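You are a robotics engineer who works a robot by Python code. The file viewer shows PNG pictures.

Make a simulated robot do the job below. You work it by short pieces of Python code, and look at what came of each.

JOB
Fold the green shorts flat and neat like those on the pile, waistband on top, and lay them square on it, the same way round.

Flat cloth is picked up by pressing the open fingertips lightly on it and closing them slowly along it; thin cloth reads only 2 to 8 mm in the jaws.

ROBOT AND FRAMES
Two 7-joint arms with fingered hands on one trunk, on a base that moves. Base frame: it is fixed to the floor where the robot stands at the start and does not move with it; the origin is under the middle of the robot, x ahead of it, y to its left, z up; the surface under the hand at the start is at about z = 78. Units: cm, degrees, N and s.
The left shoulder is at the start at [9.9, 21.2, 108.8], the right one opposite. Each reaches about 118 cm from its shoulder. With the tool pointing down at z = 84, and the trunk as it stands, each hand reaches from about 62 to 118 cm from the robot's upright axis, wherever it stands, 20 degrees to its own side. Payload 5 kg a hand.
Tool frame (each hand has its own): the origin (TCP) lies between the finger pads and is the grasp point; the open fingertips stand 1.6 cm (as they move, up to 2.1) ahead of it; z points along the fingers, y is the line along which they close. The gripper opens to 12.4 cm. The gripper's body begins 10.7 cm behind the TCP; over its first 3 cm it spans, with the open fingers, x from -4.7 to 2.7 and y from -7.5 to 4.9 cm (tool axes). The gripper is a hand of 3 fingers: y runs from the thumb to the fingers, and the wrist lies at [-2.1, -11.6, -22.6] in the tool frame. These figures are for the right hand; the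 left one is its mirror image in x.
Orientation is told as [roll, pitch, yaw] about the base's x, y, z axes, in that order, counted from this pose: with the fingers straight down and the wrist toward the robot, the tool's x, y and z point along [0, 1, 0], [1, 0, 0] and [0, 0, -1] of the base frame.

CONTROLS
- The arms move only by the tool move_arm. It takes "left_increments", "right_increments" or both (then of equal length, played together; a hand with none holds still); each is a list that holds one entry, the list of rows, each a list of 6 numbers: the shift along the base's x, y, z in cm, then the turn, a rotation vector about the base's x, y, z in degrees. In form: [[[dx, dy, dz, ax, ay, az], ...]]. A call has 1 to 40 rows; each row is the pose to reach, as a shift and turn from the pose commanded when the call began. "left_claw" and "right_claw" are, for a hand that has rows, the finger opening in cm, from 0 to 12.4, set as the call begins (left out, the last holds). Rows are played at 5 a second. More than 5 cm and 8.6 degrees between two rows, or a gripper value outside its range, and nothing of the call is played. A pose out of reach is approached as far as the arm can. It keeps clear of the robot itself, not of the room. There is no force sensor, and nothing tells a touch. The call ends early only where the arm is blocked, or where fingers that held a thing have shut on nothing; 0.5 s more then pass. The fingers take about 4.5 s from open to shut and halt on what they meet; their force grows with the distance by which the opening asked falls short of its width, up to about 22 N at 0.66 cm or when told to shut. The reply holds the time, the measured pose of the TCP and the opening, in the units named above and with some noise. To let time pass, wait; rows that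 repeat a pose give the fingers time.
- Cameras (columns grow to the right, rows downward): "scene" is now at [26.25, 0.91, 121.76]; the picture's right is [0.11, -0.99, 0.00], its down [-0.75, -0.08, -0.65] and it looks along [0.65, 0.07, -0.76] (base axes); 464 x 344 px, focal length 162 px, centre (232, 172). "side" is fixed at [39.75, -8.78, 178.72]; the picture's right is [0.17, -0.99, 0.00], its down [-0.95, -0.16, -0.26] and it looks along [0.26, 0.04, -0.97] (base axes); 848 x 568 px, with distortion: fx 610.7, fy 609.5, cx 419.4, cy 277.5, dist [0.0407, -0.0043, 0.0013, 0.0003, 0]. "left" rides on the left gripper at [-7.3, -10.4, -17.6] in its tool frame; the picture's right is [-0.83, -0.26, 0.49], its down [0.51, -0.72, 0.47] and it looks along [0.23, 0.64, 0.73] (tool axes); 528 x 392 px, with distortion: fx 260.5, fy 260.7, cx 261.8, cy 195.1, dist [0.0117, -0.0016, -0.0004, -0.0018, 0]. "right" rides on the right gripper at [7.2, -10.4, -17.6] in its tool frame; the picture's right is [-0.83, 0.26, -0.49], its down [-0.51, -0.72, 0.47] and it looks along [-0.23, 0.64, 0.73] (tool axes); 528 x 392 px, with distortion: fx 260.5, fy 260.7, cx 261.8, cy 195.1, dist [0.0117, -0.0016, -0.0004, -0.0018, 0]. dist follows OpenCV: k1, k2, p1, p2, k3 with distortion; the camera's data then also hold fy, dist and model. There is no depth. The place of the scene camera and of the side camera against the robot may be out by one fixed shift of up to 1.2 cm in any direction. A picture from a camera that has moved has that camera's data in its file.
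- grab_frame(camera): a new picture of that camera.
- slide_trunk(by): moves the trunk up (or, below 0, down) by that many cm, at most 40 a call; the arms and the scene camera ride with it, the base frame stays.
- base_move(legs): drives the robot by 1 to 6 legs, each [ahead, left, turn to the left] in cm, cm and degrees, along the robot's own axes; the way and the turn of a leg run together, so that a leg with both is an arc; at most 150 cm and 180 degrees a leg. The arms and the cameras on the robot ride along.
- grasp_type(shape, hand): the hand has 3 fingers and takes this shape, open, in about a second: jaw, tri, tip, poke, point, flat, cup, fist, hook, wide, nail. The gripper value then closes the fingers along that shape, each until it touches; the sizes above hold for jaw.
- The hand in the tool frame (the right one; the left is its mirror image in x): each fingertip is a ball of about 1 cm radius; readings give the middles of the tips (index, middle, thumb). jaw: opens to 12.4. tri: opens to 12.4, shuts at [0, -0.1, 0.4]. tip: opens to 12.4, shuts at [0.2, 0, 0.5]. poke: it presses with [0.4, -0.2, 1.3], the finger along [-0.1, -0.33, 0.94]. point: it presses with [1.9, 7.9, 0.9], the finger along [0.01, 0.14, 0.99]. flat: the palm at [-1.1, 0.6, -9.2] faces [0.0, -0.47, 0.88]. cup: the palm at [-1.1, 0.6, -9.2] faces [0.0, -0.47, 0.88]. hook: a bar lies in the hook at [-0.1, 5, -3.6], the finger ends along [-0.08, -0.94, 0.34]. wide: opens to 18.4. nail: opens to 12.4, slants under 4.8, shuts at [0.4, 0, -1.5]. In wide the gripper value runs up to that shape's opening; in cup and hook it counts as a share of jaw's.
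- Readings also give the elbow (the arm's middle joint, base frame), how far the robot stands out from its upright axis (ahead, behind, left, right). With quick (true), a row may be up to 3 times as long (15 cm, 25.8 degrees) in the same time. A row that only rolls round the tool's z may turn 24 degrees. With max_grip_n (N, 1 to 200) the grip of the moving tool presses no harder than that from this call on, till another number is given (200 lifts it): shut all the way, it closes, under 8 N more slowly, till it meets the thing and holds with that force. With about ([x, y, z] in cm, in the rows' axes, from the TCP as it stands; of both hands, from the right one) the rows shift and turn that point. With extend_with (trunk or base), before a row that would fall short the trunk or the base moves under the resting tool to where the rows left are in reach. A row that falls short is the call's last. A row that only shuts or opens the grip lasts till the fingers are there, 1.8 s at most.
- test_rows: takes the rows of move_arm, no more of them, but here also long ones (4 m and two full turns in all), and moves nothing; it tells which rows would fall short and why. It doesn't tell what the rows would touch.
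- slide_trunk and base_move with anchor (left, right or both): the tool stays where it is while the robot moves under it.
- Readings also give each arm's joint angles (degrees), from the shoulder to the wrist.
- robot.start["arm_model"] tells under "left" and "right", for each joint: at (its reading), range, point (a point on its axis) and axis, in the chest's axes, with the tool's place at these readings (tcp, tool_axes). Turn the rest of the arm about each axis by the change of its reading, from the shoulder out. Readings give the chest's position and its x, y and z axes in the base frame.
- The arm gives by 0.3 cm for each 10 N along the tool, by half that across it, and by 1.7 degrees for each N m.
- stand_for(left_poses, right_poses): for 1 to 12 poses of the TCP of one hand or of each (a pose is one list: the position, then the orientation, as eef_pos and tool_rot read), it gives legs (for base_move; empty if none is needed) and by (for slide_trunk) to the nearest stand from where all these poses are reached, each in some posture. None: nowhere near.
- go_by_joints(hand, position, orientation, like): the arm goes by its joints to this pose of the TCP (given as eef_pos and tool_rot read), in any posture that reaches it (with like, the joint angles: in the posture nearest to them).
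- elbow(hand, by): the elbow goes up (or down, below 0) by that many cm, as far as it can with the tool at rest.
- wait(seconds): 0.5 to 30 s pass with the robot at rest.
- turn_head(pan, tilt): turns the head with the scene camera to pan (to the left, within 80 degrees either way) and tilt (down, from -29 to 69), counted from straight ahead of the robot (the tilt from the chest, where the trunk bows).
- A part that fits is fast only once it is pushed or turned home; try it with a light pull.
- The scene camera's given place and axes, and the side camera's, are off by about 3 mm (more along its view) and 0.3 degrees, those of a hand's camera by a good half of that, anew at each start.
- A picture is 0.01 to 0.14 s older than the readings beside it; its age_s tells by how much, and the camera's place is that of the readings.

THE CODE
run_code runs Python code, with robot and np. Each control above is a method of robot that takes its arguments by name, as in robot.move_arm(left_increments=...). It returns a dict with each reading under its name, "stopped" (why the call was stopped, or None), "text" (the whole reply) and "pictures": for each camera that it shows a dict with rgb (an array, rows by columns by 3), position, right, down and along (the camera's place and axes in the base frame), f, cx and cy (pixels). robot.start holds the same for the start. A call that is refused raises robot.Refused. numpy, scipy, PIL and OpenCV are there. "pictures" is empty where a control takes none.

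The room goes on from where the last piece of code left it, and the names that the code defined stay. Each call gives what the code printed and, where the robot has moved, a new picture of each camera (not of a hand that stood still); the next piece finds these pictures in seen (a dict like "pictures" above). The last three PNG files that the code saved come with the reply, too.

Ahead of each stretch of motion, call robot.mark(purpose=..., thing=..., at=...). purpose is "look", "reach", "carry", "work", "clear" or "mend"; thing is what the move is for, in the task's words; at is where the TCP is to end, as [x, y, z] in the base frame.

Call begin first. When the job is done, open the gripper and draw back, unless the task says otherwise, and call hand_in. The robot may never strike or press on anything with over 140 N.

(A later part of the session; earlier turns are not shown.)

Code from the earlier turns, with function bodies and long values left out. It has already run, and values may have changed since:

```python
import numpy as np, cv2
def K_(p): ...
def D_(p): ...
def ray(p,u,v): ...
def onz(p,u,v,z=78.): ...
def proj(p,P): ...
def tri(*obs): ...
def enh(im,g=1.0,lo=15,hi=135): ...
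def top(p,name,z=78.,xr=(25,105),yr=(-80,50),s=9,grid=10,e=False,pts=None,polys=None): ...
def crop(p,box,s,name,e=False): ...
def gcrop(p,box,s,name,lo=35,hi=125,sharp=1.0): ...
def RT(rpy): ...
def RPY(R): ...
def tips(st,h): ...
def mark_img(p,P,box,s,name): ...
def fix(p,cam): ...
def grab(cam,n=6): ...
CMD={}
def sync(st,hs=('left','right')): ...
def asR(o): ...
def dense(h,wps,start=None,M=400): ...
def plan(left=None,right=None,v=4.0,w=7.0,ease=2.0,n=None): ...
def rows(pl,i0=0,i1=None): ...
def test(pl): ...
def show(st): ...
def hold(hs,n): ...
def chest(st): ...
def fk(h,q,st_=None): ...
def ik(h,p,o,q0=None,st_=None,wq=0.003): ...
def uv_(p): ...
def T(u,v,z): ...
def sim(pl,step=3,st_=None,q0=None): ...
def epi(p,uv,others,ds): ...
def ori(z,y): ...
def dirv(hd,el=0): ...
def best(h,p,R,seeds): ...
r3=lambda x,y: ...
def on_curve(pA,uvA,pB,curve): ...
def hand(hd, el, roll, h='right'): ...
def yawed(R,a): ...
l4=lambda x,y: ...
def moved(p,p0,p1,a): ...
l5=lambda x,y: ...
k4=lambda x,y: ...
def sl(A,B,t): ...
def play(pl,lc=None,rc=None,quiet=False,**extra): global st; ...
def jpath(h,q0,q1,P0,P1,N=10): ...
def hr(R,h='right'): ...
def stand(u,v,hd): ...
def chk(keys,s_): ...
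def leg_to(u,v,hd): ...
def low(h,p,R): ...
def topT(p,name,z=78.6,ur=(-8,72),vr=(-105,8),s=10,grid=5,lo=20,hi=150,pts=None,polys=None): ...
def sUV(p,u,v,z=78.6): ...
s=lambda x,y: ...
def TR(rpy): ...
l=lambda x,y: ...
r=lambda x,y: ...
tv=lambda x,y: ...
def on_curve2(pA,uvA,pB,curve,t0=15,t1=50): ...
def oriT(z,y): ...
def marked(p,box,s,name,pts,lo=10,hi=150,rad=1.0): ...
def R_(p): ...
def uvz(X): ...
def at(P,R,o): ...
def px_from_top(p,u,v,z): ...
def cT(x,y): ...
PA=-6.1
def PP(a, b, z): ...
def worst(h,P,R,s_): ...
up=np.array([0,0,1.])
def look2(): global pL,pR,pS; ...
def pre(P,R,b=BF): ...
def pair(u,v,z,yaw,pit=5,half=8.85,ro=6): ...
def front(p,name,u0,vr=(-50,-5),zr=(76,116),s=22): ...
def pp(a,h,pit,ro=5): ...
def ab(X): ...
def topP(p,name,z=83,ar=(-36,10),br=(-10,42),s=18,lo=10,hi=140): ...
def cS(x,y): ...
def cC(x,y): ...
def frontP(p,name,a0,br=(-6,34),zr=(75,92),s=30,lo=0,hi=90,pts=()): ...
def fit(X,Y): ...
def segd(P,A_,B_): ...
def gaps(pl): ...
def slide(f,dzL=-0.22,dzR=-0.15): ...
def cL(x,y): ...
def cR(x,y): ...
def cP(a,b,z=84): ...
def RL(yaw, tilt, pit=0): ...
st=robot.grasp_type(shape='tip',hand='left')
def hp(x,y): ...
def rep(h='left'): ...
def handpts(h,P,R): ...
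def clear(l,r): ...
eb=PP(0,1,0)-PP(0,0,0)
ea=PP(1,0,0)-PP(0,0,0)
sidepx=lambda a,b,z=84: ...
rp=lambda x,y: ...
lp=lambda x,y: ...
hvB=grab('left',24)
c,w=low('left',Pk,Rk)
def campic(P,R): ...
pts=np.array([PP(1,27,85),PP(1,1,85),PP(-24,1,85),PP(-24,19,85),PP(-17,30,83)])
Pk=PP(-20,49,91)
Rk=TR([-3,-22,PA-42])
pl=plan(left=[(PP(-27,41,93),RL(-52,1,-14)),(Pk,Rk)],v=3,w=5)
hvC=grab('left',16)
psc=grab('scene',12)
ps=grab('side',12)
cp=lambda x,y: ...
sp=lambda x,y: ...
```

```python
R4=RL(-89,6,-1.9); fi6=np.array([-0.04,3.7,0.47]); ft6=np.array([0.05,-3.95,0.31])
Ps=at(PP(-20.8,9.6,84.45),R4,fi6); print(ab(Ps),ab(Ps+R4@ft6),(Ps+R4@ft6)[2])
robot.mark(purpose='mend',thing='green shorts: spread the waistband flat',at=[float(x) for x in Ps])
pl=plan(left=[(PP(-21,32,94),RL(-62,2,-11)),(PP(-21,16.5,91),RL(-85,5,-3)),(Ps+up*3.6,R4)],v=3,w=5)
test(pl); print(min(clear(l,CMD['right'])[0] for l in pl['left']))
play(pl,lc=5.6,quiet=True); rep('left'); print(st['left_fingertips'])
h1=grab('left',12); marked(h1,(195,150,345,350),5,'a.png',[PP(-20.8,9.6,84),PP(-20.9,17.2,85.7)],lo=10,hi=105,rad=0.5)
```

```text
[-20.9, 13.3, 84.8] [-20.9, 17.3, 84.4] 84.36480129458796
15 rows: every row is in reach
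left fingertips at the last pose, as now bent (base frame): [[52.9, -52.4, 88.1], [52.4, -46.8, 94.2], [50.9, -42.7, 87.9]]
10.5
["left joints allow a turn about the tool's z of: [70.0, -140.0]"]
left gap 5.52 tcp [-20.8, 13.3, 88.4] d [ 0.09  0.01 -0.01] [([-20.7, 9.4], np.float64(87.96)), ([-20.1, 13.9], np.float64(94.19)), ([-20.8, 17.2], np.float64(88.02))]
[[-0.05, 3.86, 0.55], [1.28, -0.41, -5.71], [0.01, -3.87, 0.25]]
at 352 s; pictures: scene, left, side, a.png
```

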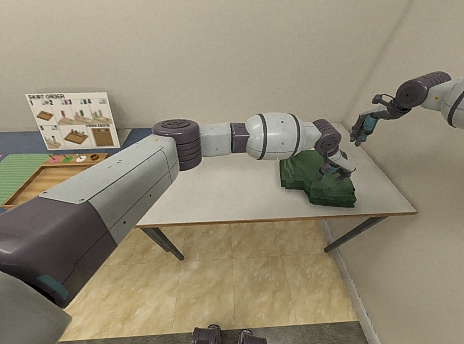

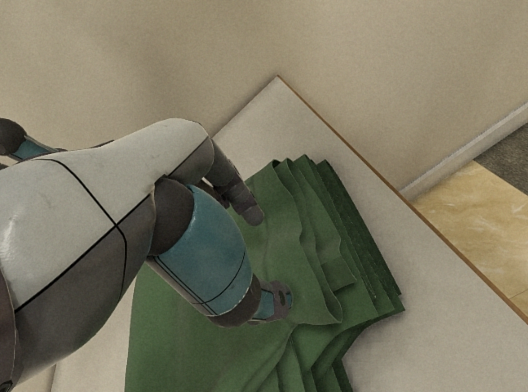

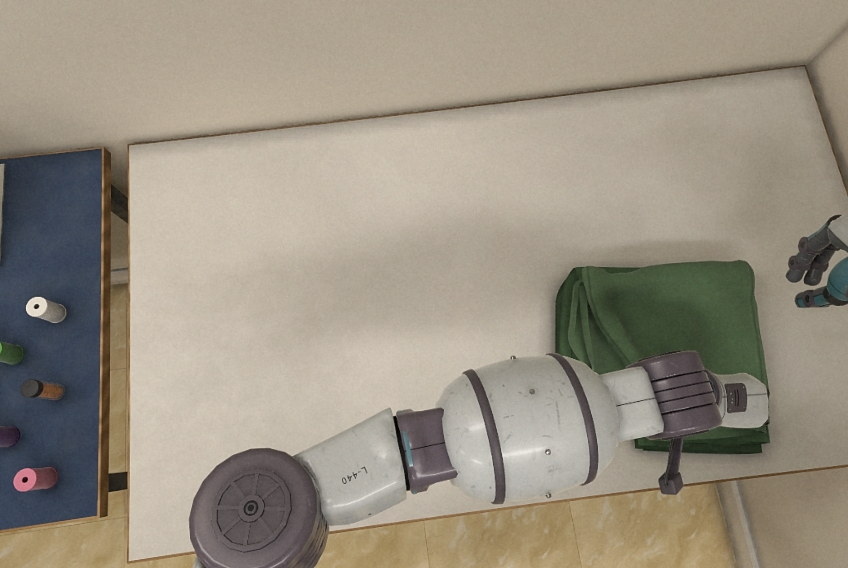

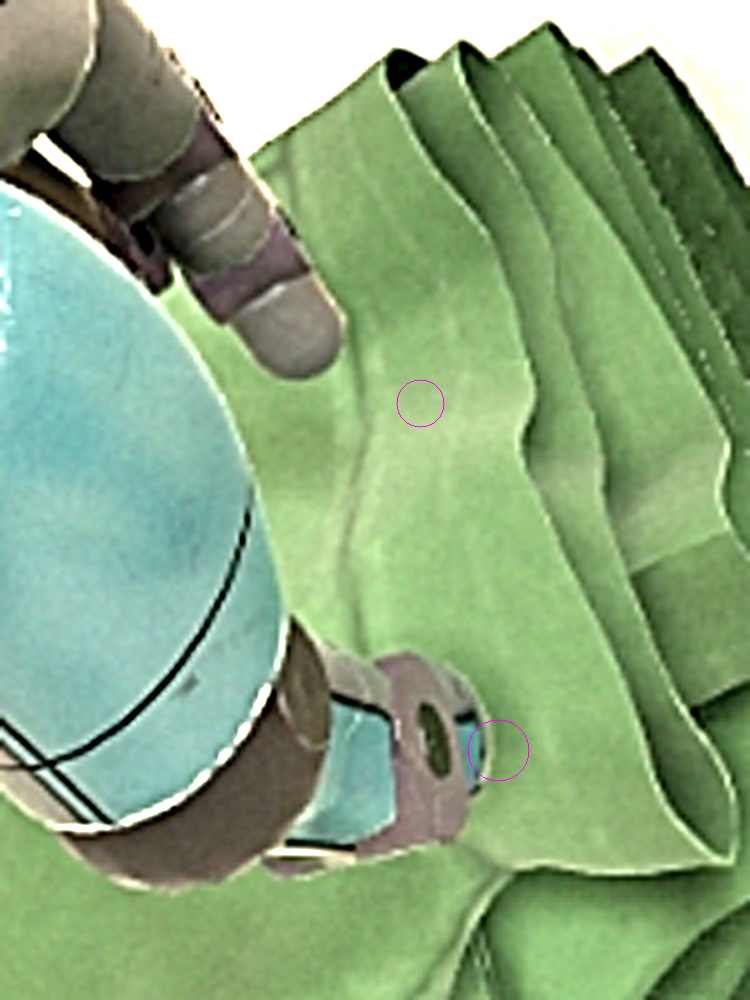

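```python
fi6=np.array([-0.05,3.86,0.55]); ft6=np.array([0.01,-3.87,0.25])
R4=RL(-89,6,-3.0); Ps=at(PP(-20.8,9.4,84.47),R4,fi6); print((Ps+R4@ft6)[2])
play(plan(left=[(Ps,R4)],v=0.7,w=2),quiet=True); rep('left')
h2=grab('left',8); gcrop(h2,(195,150,345,350),5,'a.png',lo=10,hi=105)
play({'left':[(Ps+eb*0.1*(i+1)/5,R4) for i in range(5)]},lc=8.0,quiet=True); rep('left')
h3=grab('left',8); gcrop(h3,(195,150,345,350),5,'b.png',lo=10,hi=105)
```

```text
84.36965385218299
["left joints allow a turn about the tool's z of: [70.0, -140.0]"]
left gap 5.52 tcp [-20.8, 13.3, 84.9] d [0.07 0.04 0.04] [([-20.7, 9.4], np.float64(84.5)), ([-20.1, 14.0], np.float64(90.65)), ([-20.8, 17.2], np.float64(84.42))]
["left joints allow a turn about the tool's z of: [70.0, -140.0]"]
left gap 4.88 tcp [-20.8, 13.4, 84.9] d [0.03 0.01 0.07] [([-20.8, 10.0], np.float64(84.6)), ([-20.3, 14.2], np.float64(91.71)), ([-20.9, 16.7], np.float64(84.47))]
at 356 s; pictures: scene, left, side, a.png, b.png
```

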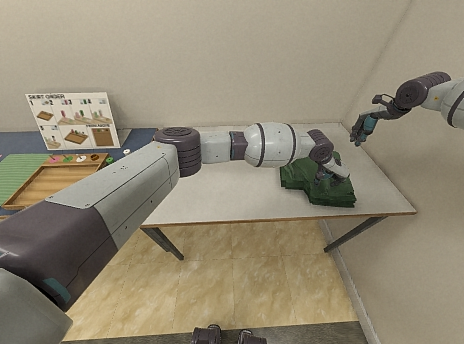

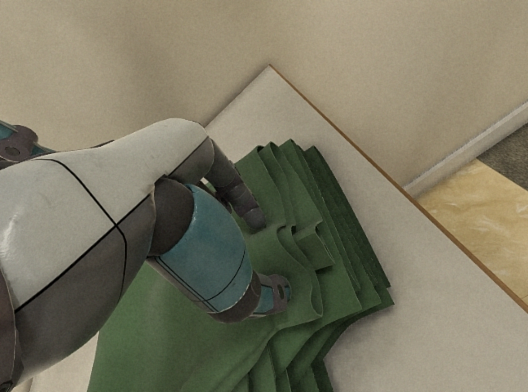

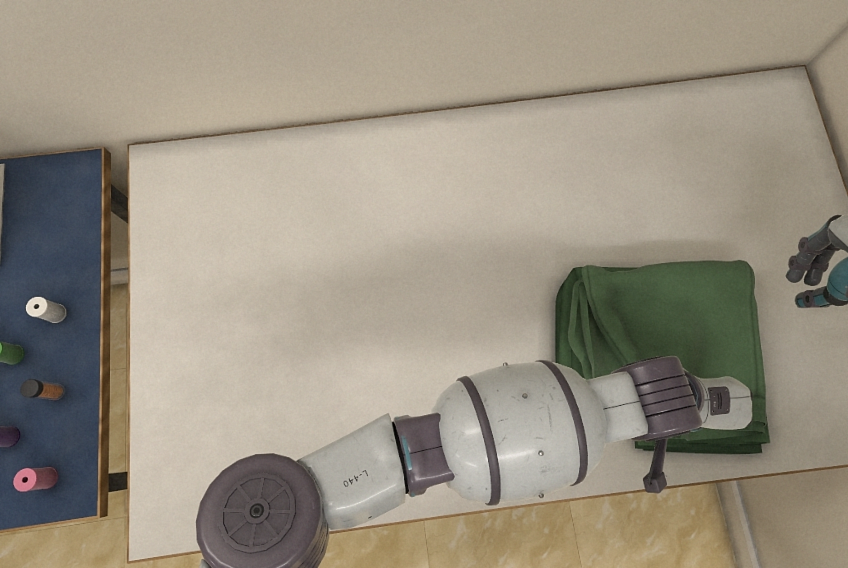

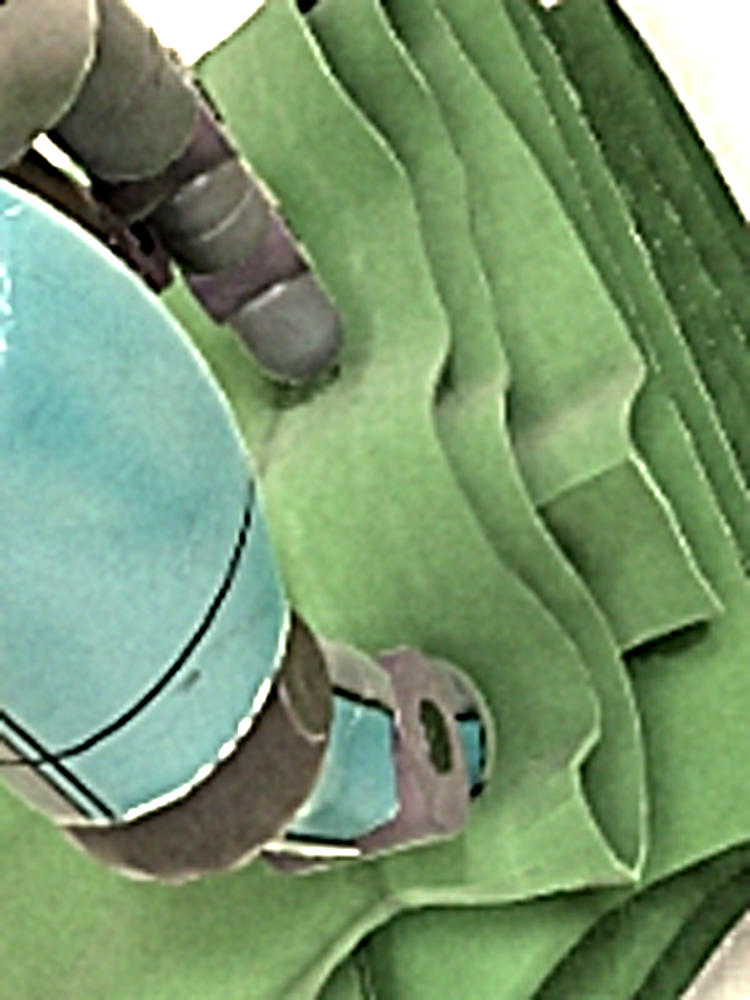

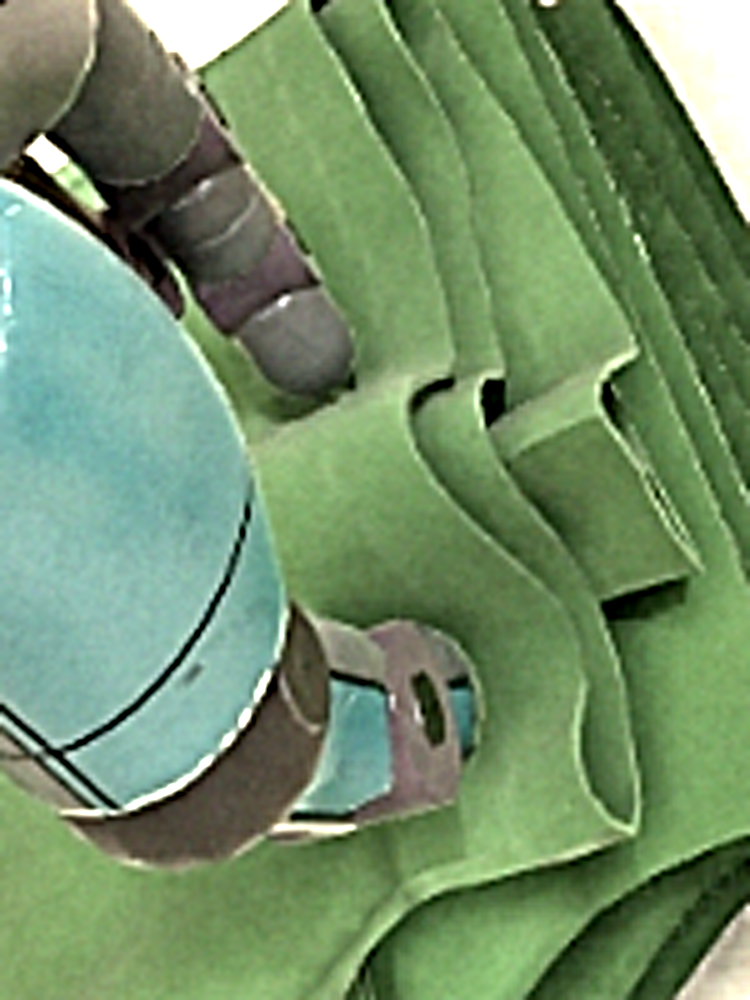

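```python
print(st['text'])
g=robot.grab_frame(camera='left'); print(g['text']); print({k:v for k,v in g.items() if k not in('pictures','text')})
```

```text
time: 356.3
left_eef_pos: [51.88, -47.55, 84.89]
left_tool_rot: [6.0, -2.8, -78.3]
left_finger_gap: 4.88
left_shape: tip
left_fingertips: [[-0.1, 3.34, 0.45], [1.27, -0.47, -6.76], [-0.02, -3.35, 0.26]]
left_joint angles: [93.3, 0.1, -91.3, 74.8, 74.1, -43.7, -13.1]
left_elbow: [29.72, 4.2, 112.79]
right_eef_pos: [68.74, -56.99, 98.01]
right_tool_rot: [1.9, 12.1, 0.4]
right_finger_gap: 1.28
right_shape: jaw
right_fingertips: [[0.89, 1.71, 0.52], [-1.69, 1.61, 0.54], [-0.03, -1.85, 0.36]]
right_joint angles: [123.8, 59.4, -114.8, 80.4, -93.3, 53.4, -148.1]
right_elbow: [22.08, -75.91, 132.49]
left joints allow a turn about the tool's z of: [70.0, -140.0]
trunk travel left (down, up): [-47.7, 8.7]
robot x, y, heading: [-18.64, -20.17, 7.6]
stands out: [89.0, 26.0, 28.0, 69.0]
chest position: [-14.54, -19.54, 129.5]
chest axes: [[0.9148, 0.1224, -0.3849], [-0.1326, 0.9912, -0.0001], [0.3815, 0.0511, 0.923]]
head pan, tilt: [6.1, 49.3]
taken
{'stopped': None, 'taken': ''}
at 356 s; pictures: none, as the robot has not moved
```

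```python
Pn=CMD['left'][0].copy()
play({'left':[(Pn+eb*0.05*(i+1)/8,R4) for i in range(8)]},lc=8.6,quiet=True); rep('left'); print(st['left_fingertips'],st['time'])
h3=grab('left',8); gcrop(h3,(195,150,345,350),5,'b.png',lo=10,hi=105)
```

```text
["left joints allow a turn about the tool's z of: [70.0, -140.0]"]
left gap 6.68 tcp [-20.9, 13.5, 84.9] d [-0.    0.07  0.09] [([-20.8, 9.2], np.float64(84.54)), ([-20.2, 14.3], np.float64(90.9)), ([-20.9, 17.7], np.float64(84.35))]
[[-0.11, 4.24, 0.57], [1.3, -0.46, -5.92], [-0.04, -4.21, 0.35]] 359.0
at 359 s; pictures: scene, left, side, b.png
```

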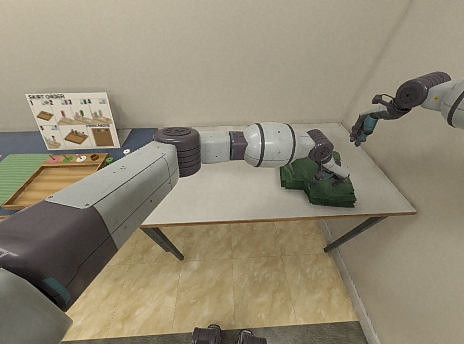

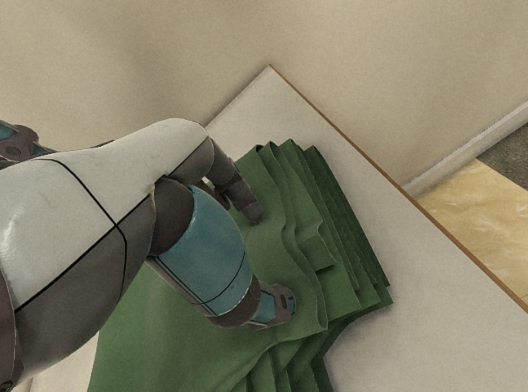

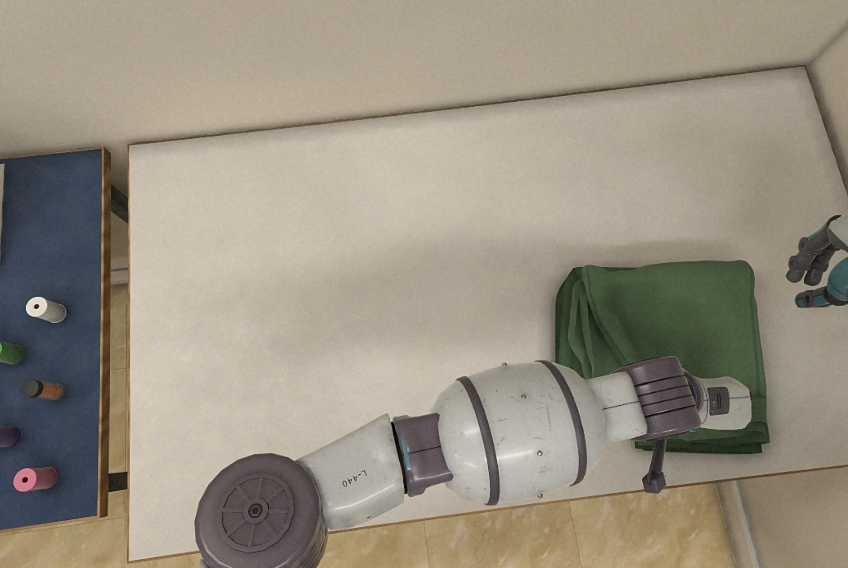

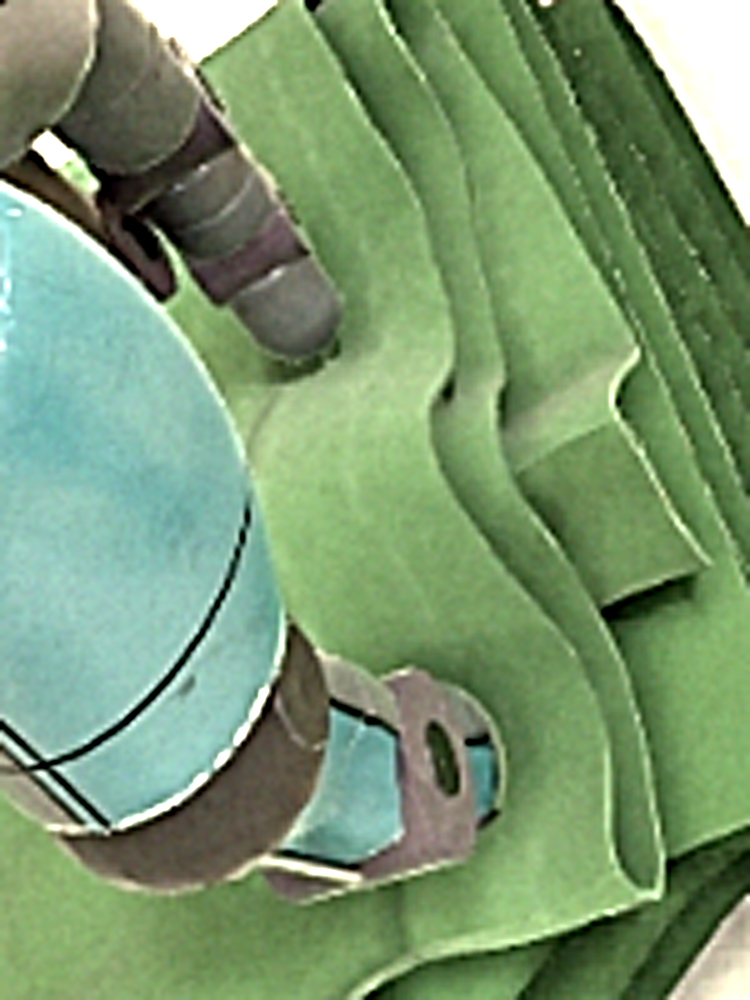

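```python
Pn=CMD['left'][0].copy()
play({'left':[(Pn+eb*0.05*(i+1)/6,R4) for i in range(6)]},lc=10.4,quiet=True); rep('left'); print(st['left_fingertips'],st['time'])
h3=grab('left',8); gcrop(h3,(195,150,345,350),5,'b.png',lo=10,hi=105)
topP(h3,'a.png',z=83.5,ar=(-30,-16),br=(-2,26),s=38,lo=15,hi=115)
psc=grab('scene',12); gcrop(psc,(272,140,368,212),11,'c.png',lo=10,hi=120)
```

```text
["left joints allow a turn about the tool's z of: [70.0, -140.0]"]
left gap 10.08 tcp [-20.9, 13.5, 84.9] d [0.02 0.04 0.1 ] [([-20.8, 8.3], np.float64(84.54)), ([-20.3, 14.4], np.float64(91.49)), ([-20.9, 19.1], np.float64(84.2))]
[[-0.15, 5.19, 0.61], [1.27, -0.54, -6.51], [-0.01, -5.59, 0.46]] 361.1
at 361 s; pictures: scene, left, side, b.png, a.png, c.png
```

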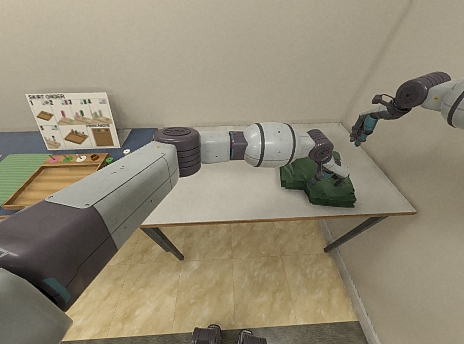

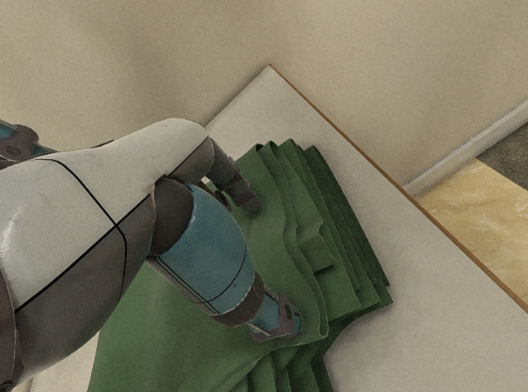

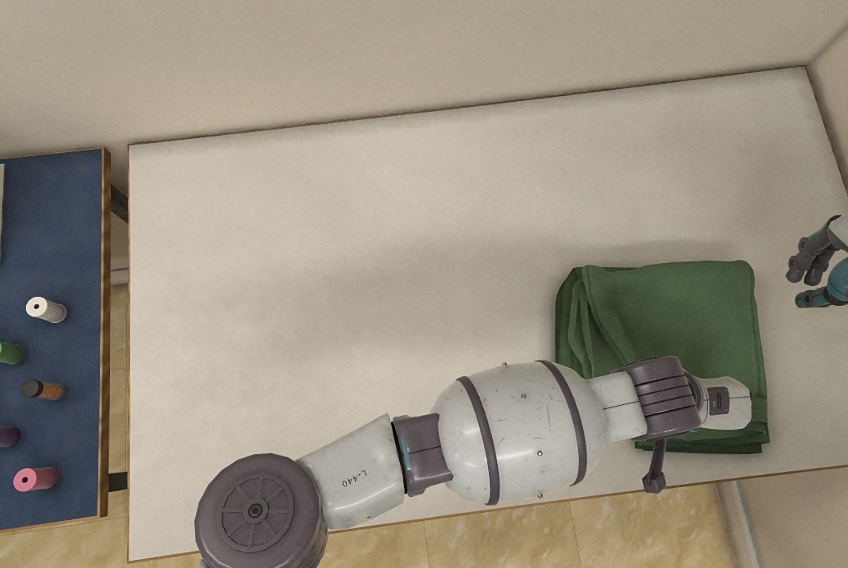

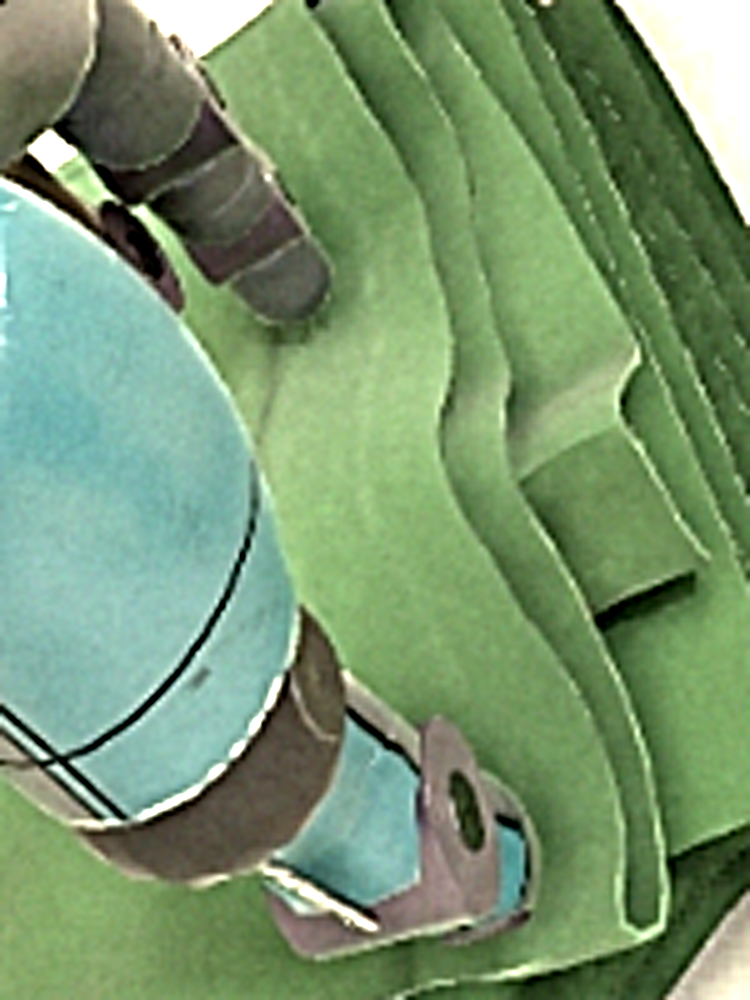

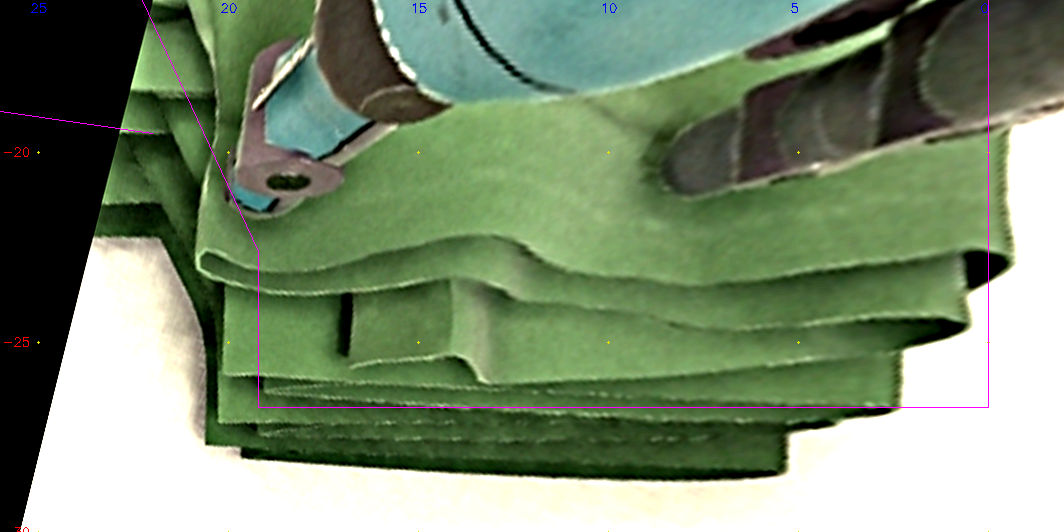

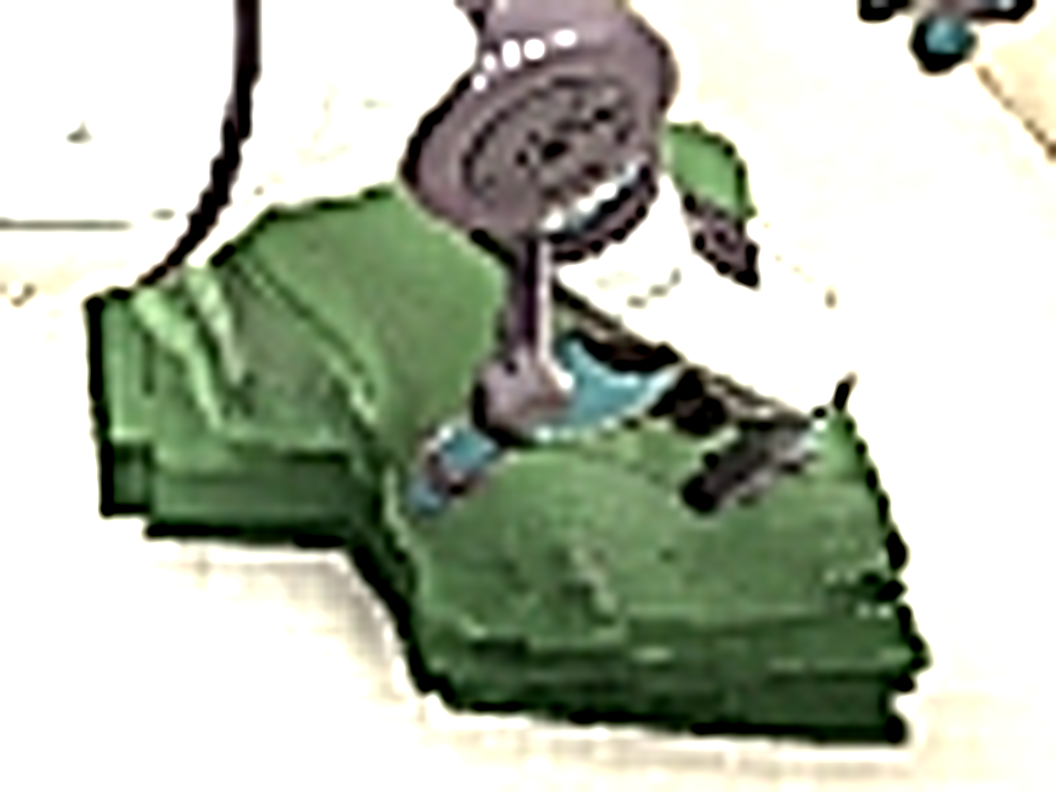

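```python
Pn=CMD['left'][0].copy()
R5=RL(-89,10,7); fi10=np.array([-0.03,6.2,0.5])
Pt=at(PP(-24.75,15.7,84.15),R5,fi10)
robot.mark(purpose='mend',thing='green shorts: draw the kink out of the lower waistband corner',at=[float(x) for x in Pt+eb*2])
pl=plan(left=[(Pn+up*2.6,R4),((Pn+Pt)/2+up*3.4,RL(-89,8,2)),(Pt+up*2.3,R5)],v=1.3,w=3)
play(pl,quiet=True); rep('left'); print(st['left_fingertips'])
h4=grab('left',12); marked(h4,(205,130,345,330),5,'a.png',[PP(-24.75,15.7,83.2),PP(-24.75,15.7,83.9),PP(-24.75,17.7,83.2)],lo=10,hi=105,rad=0.5)
topP(h4,'b.png',z=83.3,ar=(-30,-16),br=(-2,26),s=38,lo=15,hi=115)
```

```text
["left joints allow a turn about the tool's z of: [130.0, -170.0]"]
left gap 10.36 tcp [-24.9, 21.8, 87.7] d [ 0.01  0.03 -0.01] [([-24.7, 15.9], np.float64(86.44)), ([-24.6, 21.6], np.float64(93.48)), ([-25.0, 28.1], np.float64(88.04))]
[[-0.07, 6.04, 0.55], [1.3, -0.42, -5.64], [0.01, -6.31, 0.4]]
at 364 s; pictures: scene, left, side, a.png, b.png
```

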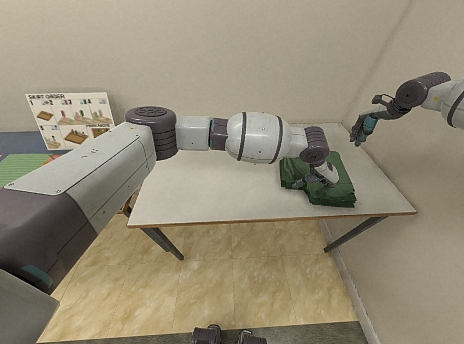

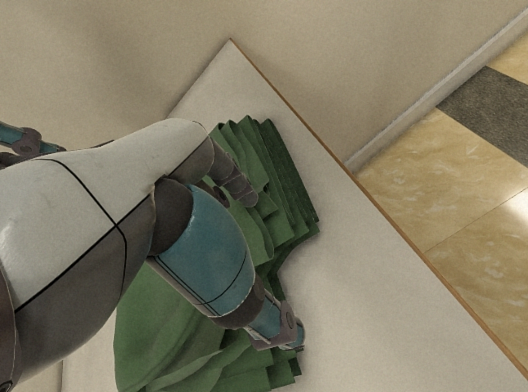

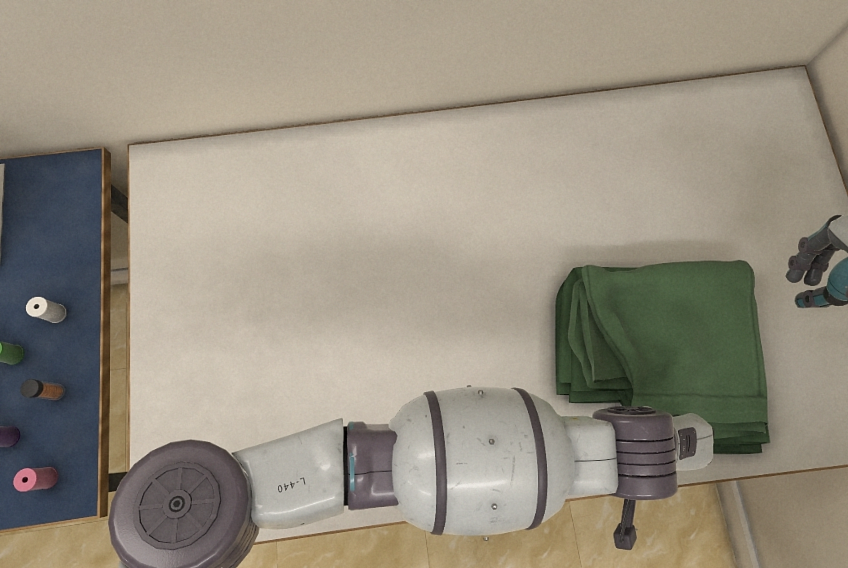

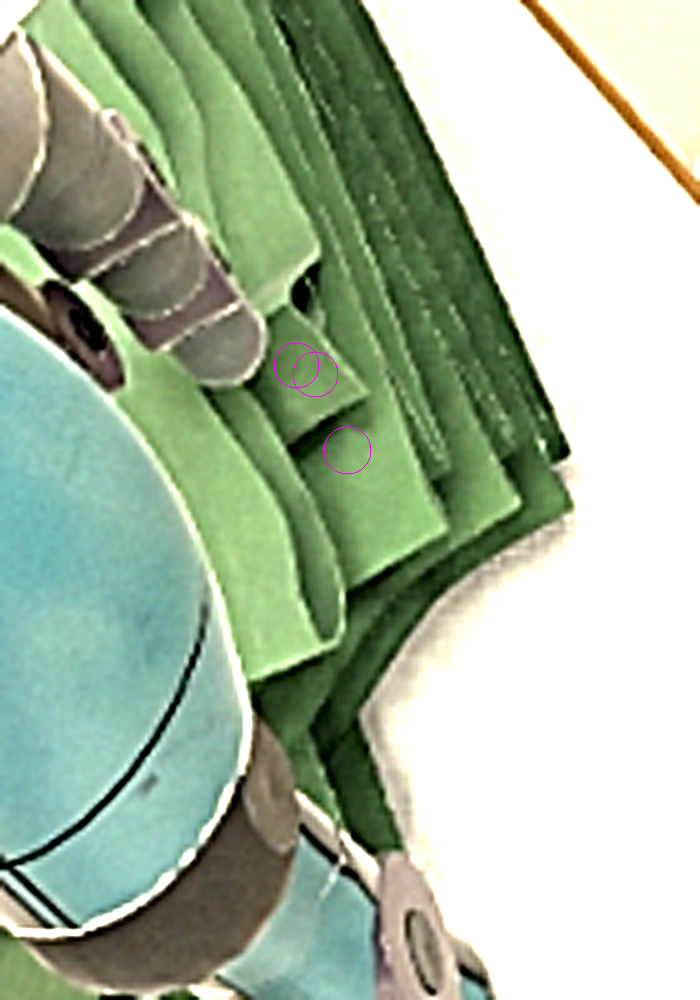

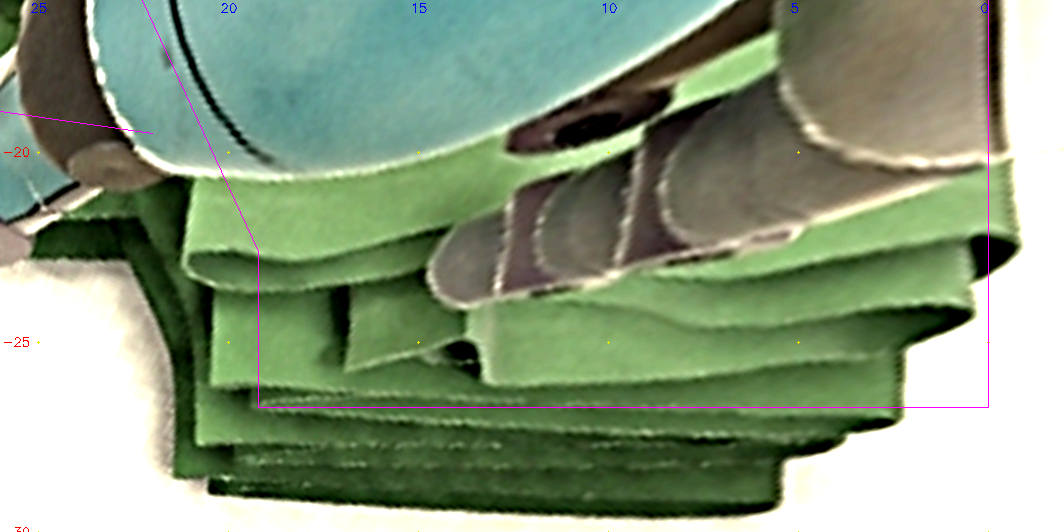

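```python
fi10=np.array([-0.07,6.04,0.55])
Pt=at(PP(-24.85,16.0,84.08),R5,fi10)
play(plan(left=[(Pt+up*0.7-eb*0.1,R5),(Pt+eb*0.15,R5),(Pt+eb*2.2-up*0.02,R5)],v=0.4,w=2),quiet=True); rep('left')
h5=grab('left',12); gcrop(h5,(205,110,345,310),5,'a.png',lo=10,hi=105)
topP(h5,'b.png',z=83.3,ar=(-30,-16),br=(-2,26),s=38,lo=15,hi=115)
psc=grab('scene',12); gcrop(psc,(272,140,368,212),11,'c.png',lo=10,hi=120)
```

```text
["left joints allow a turn about the tool's z of: [170.0, -110.0]"]
left gap 10.64 tcp [-25.0, 24.2, 85.4] d [-0.06  0.04  0.06] [([-24.8, 18.0], np.float64(84.19)), ([-24.7, 23.9], np.float64(91.2)), ([-25.1, 30.5], np.float64(85.8))]
at 367 s; pictures: scene, left, side, a.png, b.png, c.png
```

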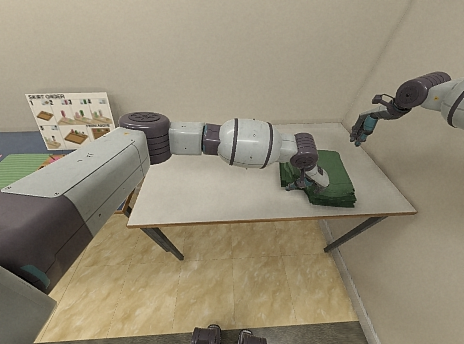

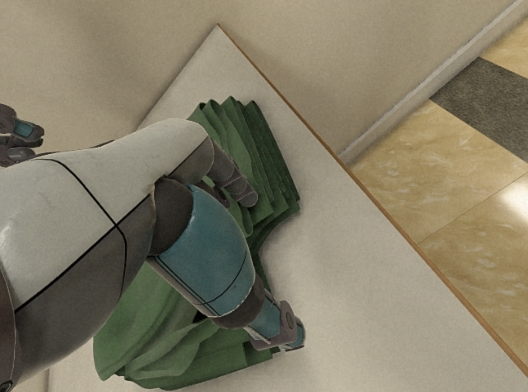

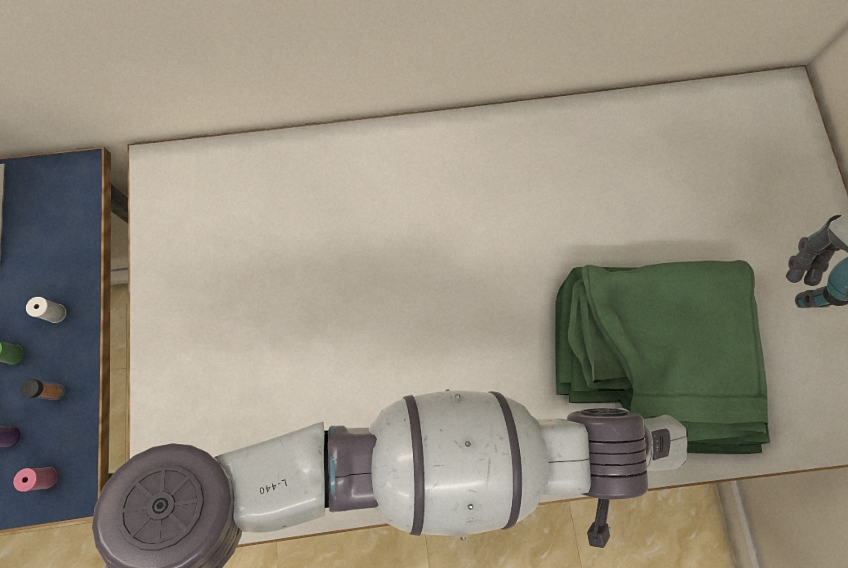

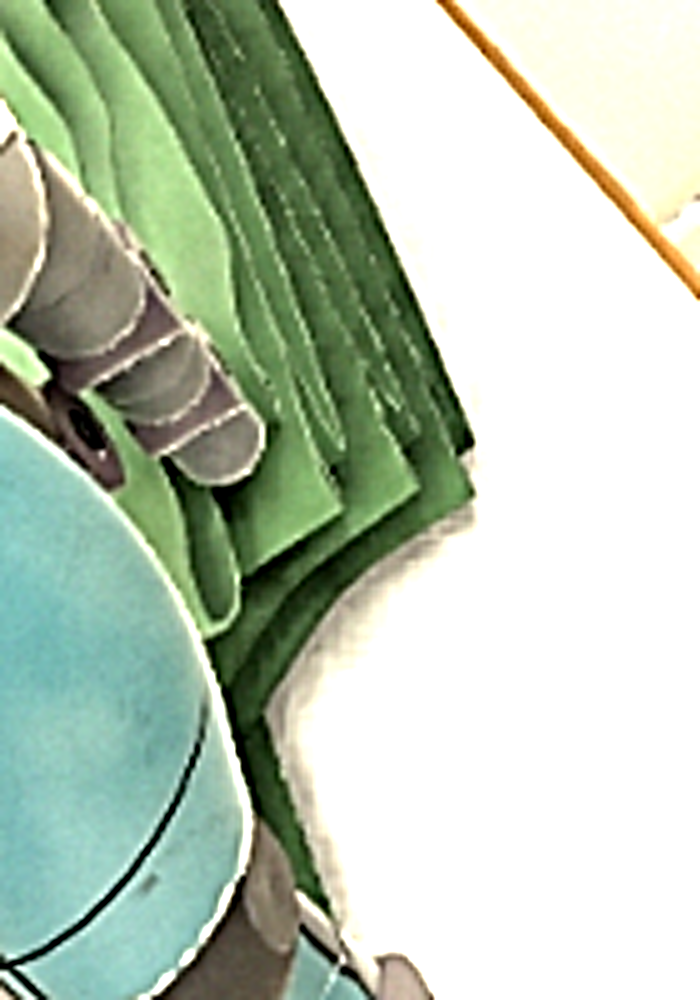

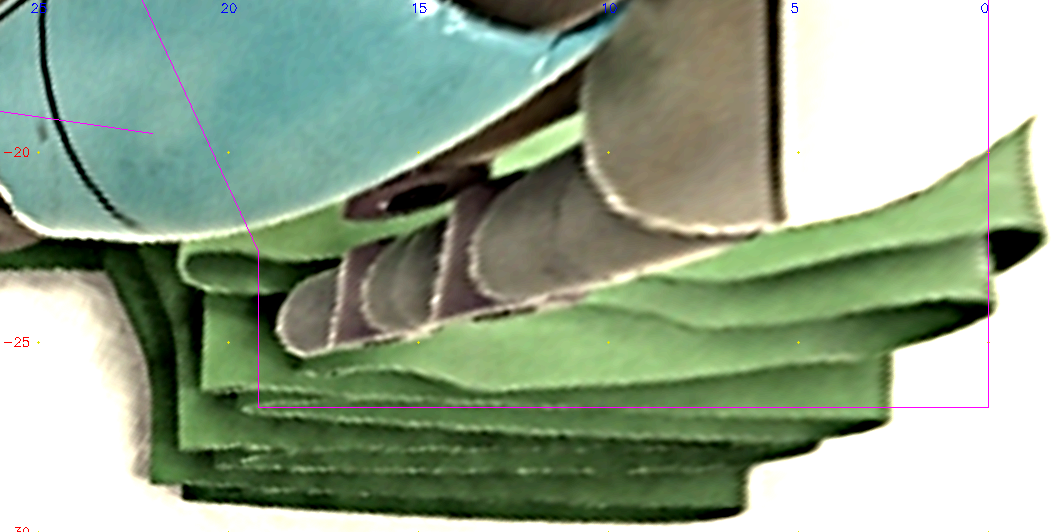

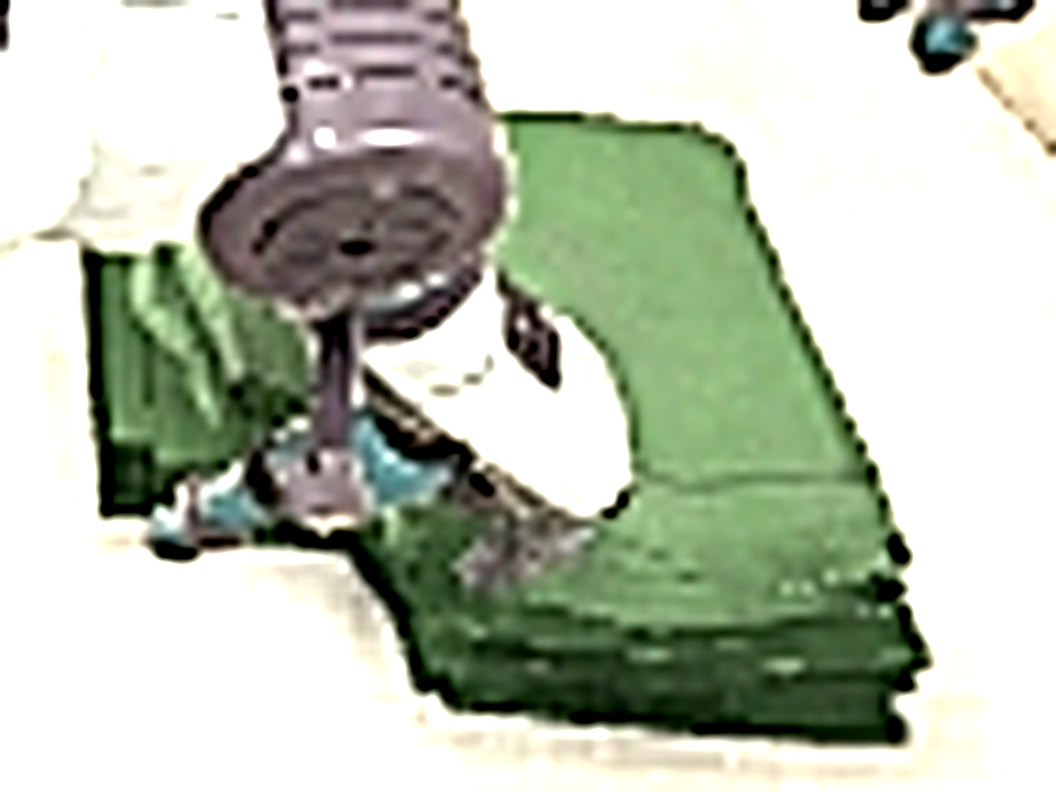

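```python
Pn=CMD['left'][0].copy()
robot.mark(purpose='clear',thing='green shorts: hands open and away',at=[float(x) for x in Pk])
Prk=PP(-6,3,104); Rrk=TR([2,10,PA-14])
print(worst('right',Prk,Rrk,st), best('right',Prk,Rrk,[np.array(st['right_joint angles'])]))
play(plan(left=[(Pn+up*2.4-ea*0.5,R5)],v=1.0,w=3,ease=1.5),quiet=True)
pl=plan(left=[(PP(-25,32,91.5),RL(-76,7,-2)),(PP(-23,42,92.5),RL(-56,1,-15)),(Pk,Rk)],right=[(Prk,Rrk)],v=3,w=5)
test(pl)
play(pl,rc=9,quiet=True); print(uv_(st['right_elbow']))
hvD=grab('left',16); gcrop(hvD,(255,20,505,210),4.2,'a.png',lo=10,hi=115)
psc=grab('scene',12); gcrop(psc,(272,140,368,212),11,'b.png',lo=10,hi=120)
ps=grab('side',12); topP(ps,'c.png',z=84,lo=25,hi=125)
```

```text
(np.float64(72.69065142777593), np.float64(-104.09287641761392)) q[121, 61, -103, 85, -101, 62, -141] elb[21, -77, 132] wr[61, -57, 128]
["left joints allow a turn about the tool's z of: [170.0, -160.0]"]
14 rows: every row is in reach
left fingertips at the last pose, as now bent (base frame): [[51.2, -15.5, 92.9], [44.8, -9.7, 96.1], [41.2, -9.5, 88.3]]
right fingertips at the last pose, as now bent (base frame): [[70.0, -54.2, 103.3], [69.8, -56.7, 103.2], [66.5, -54.9, 103.9]]
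["left joints allow a turn about the tool's z of: [30.0, -90.0]", "right joints allow a turn about the tool's z of: [140.0, -20.0]"]
[ -26.43313273 -103.46596346]
at 371 s; pictures: scene, right, left, side, a.png, b.png, c.png
```

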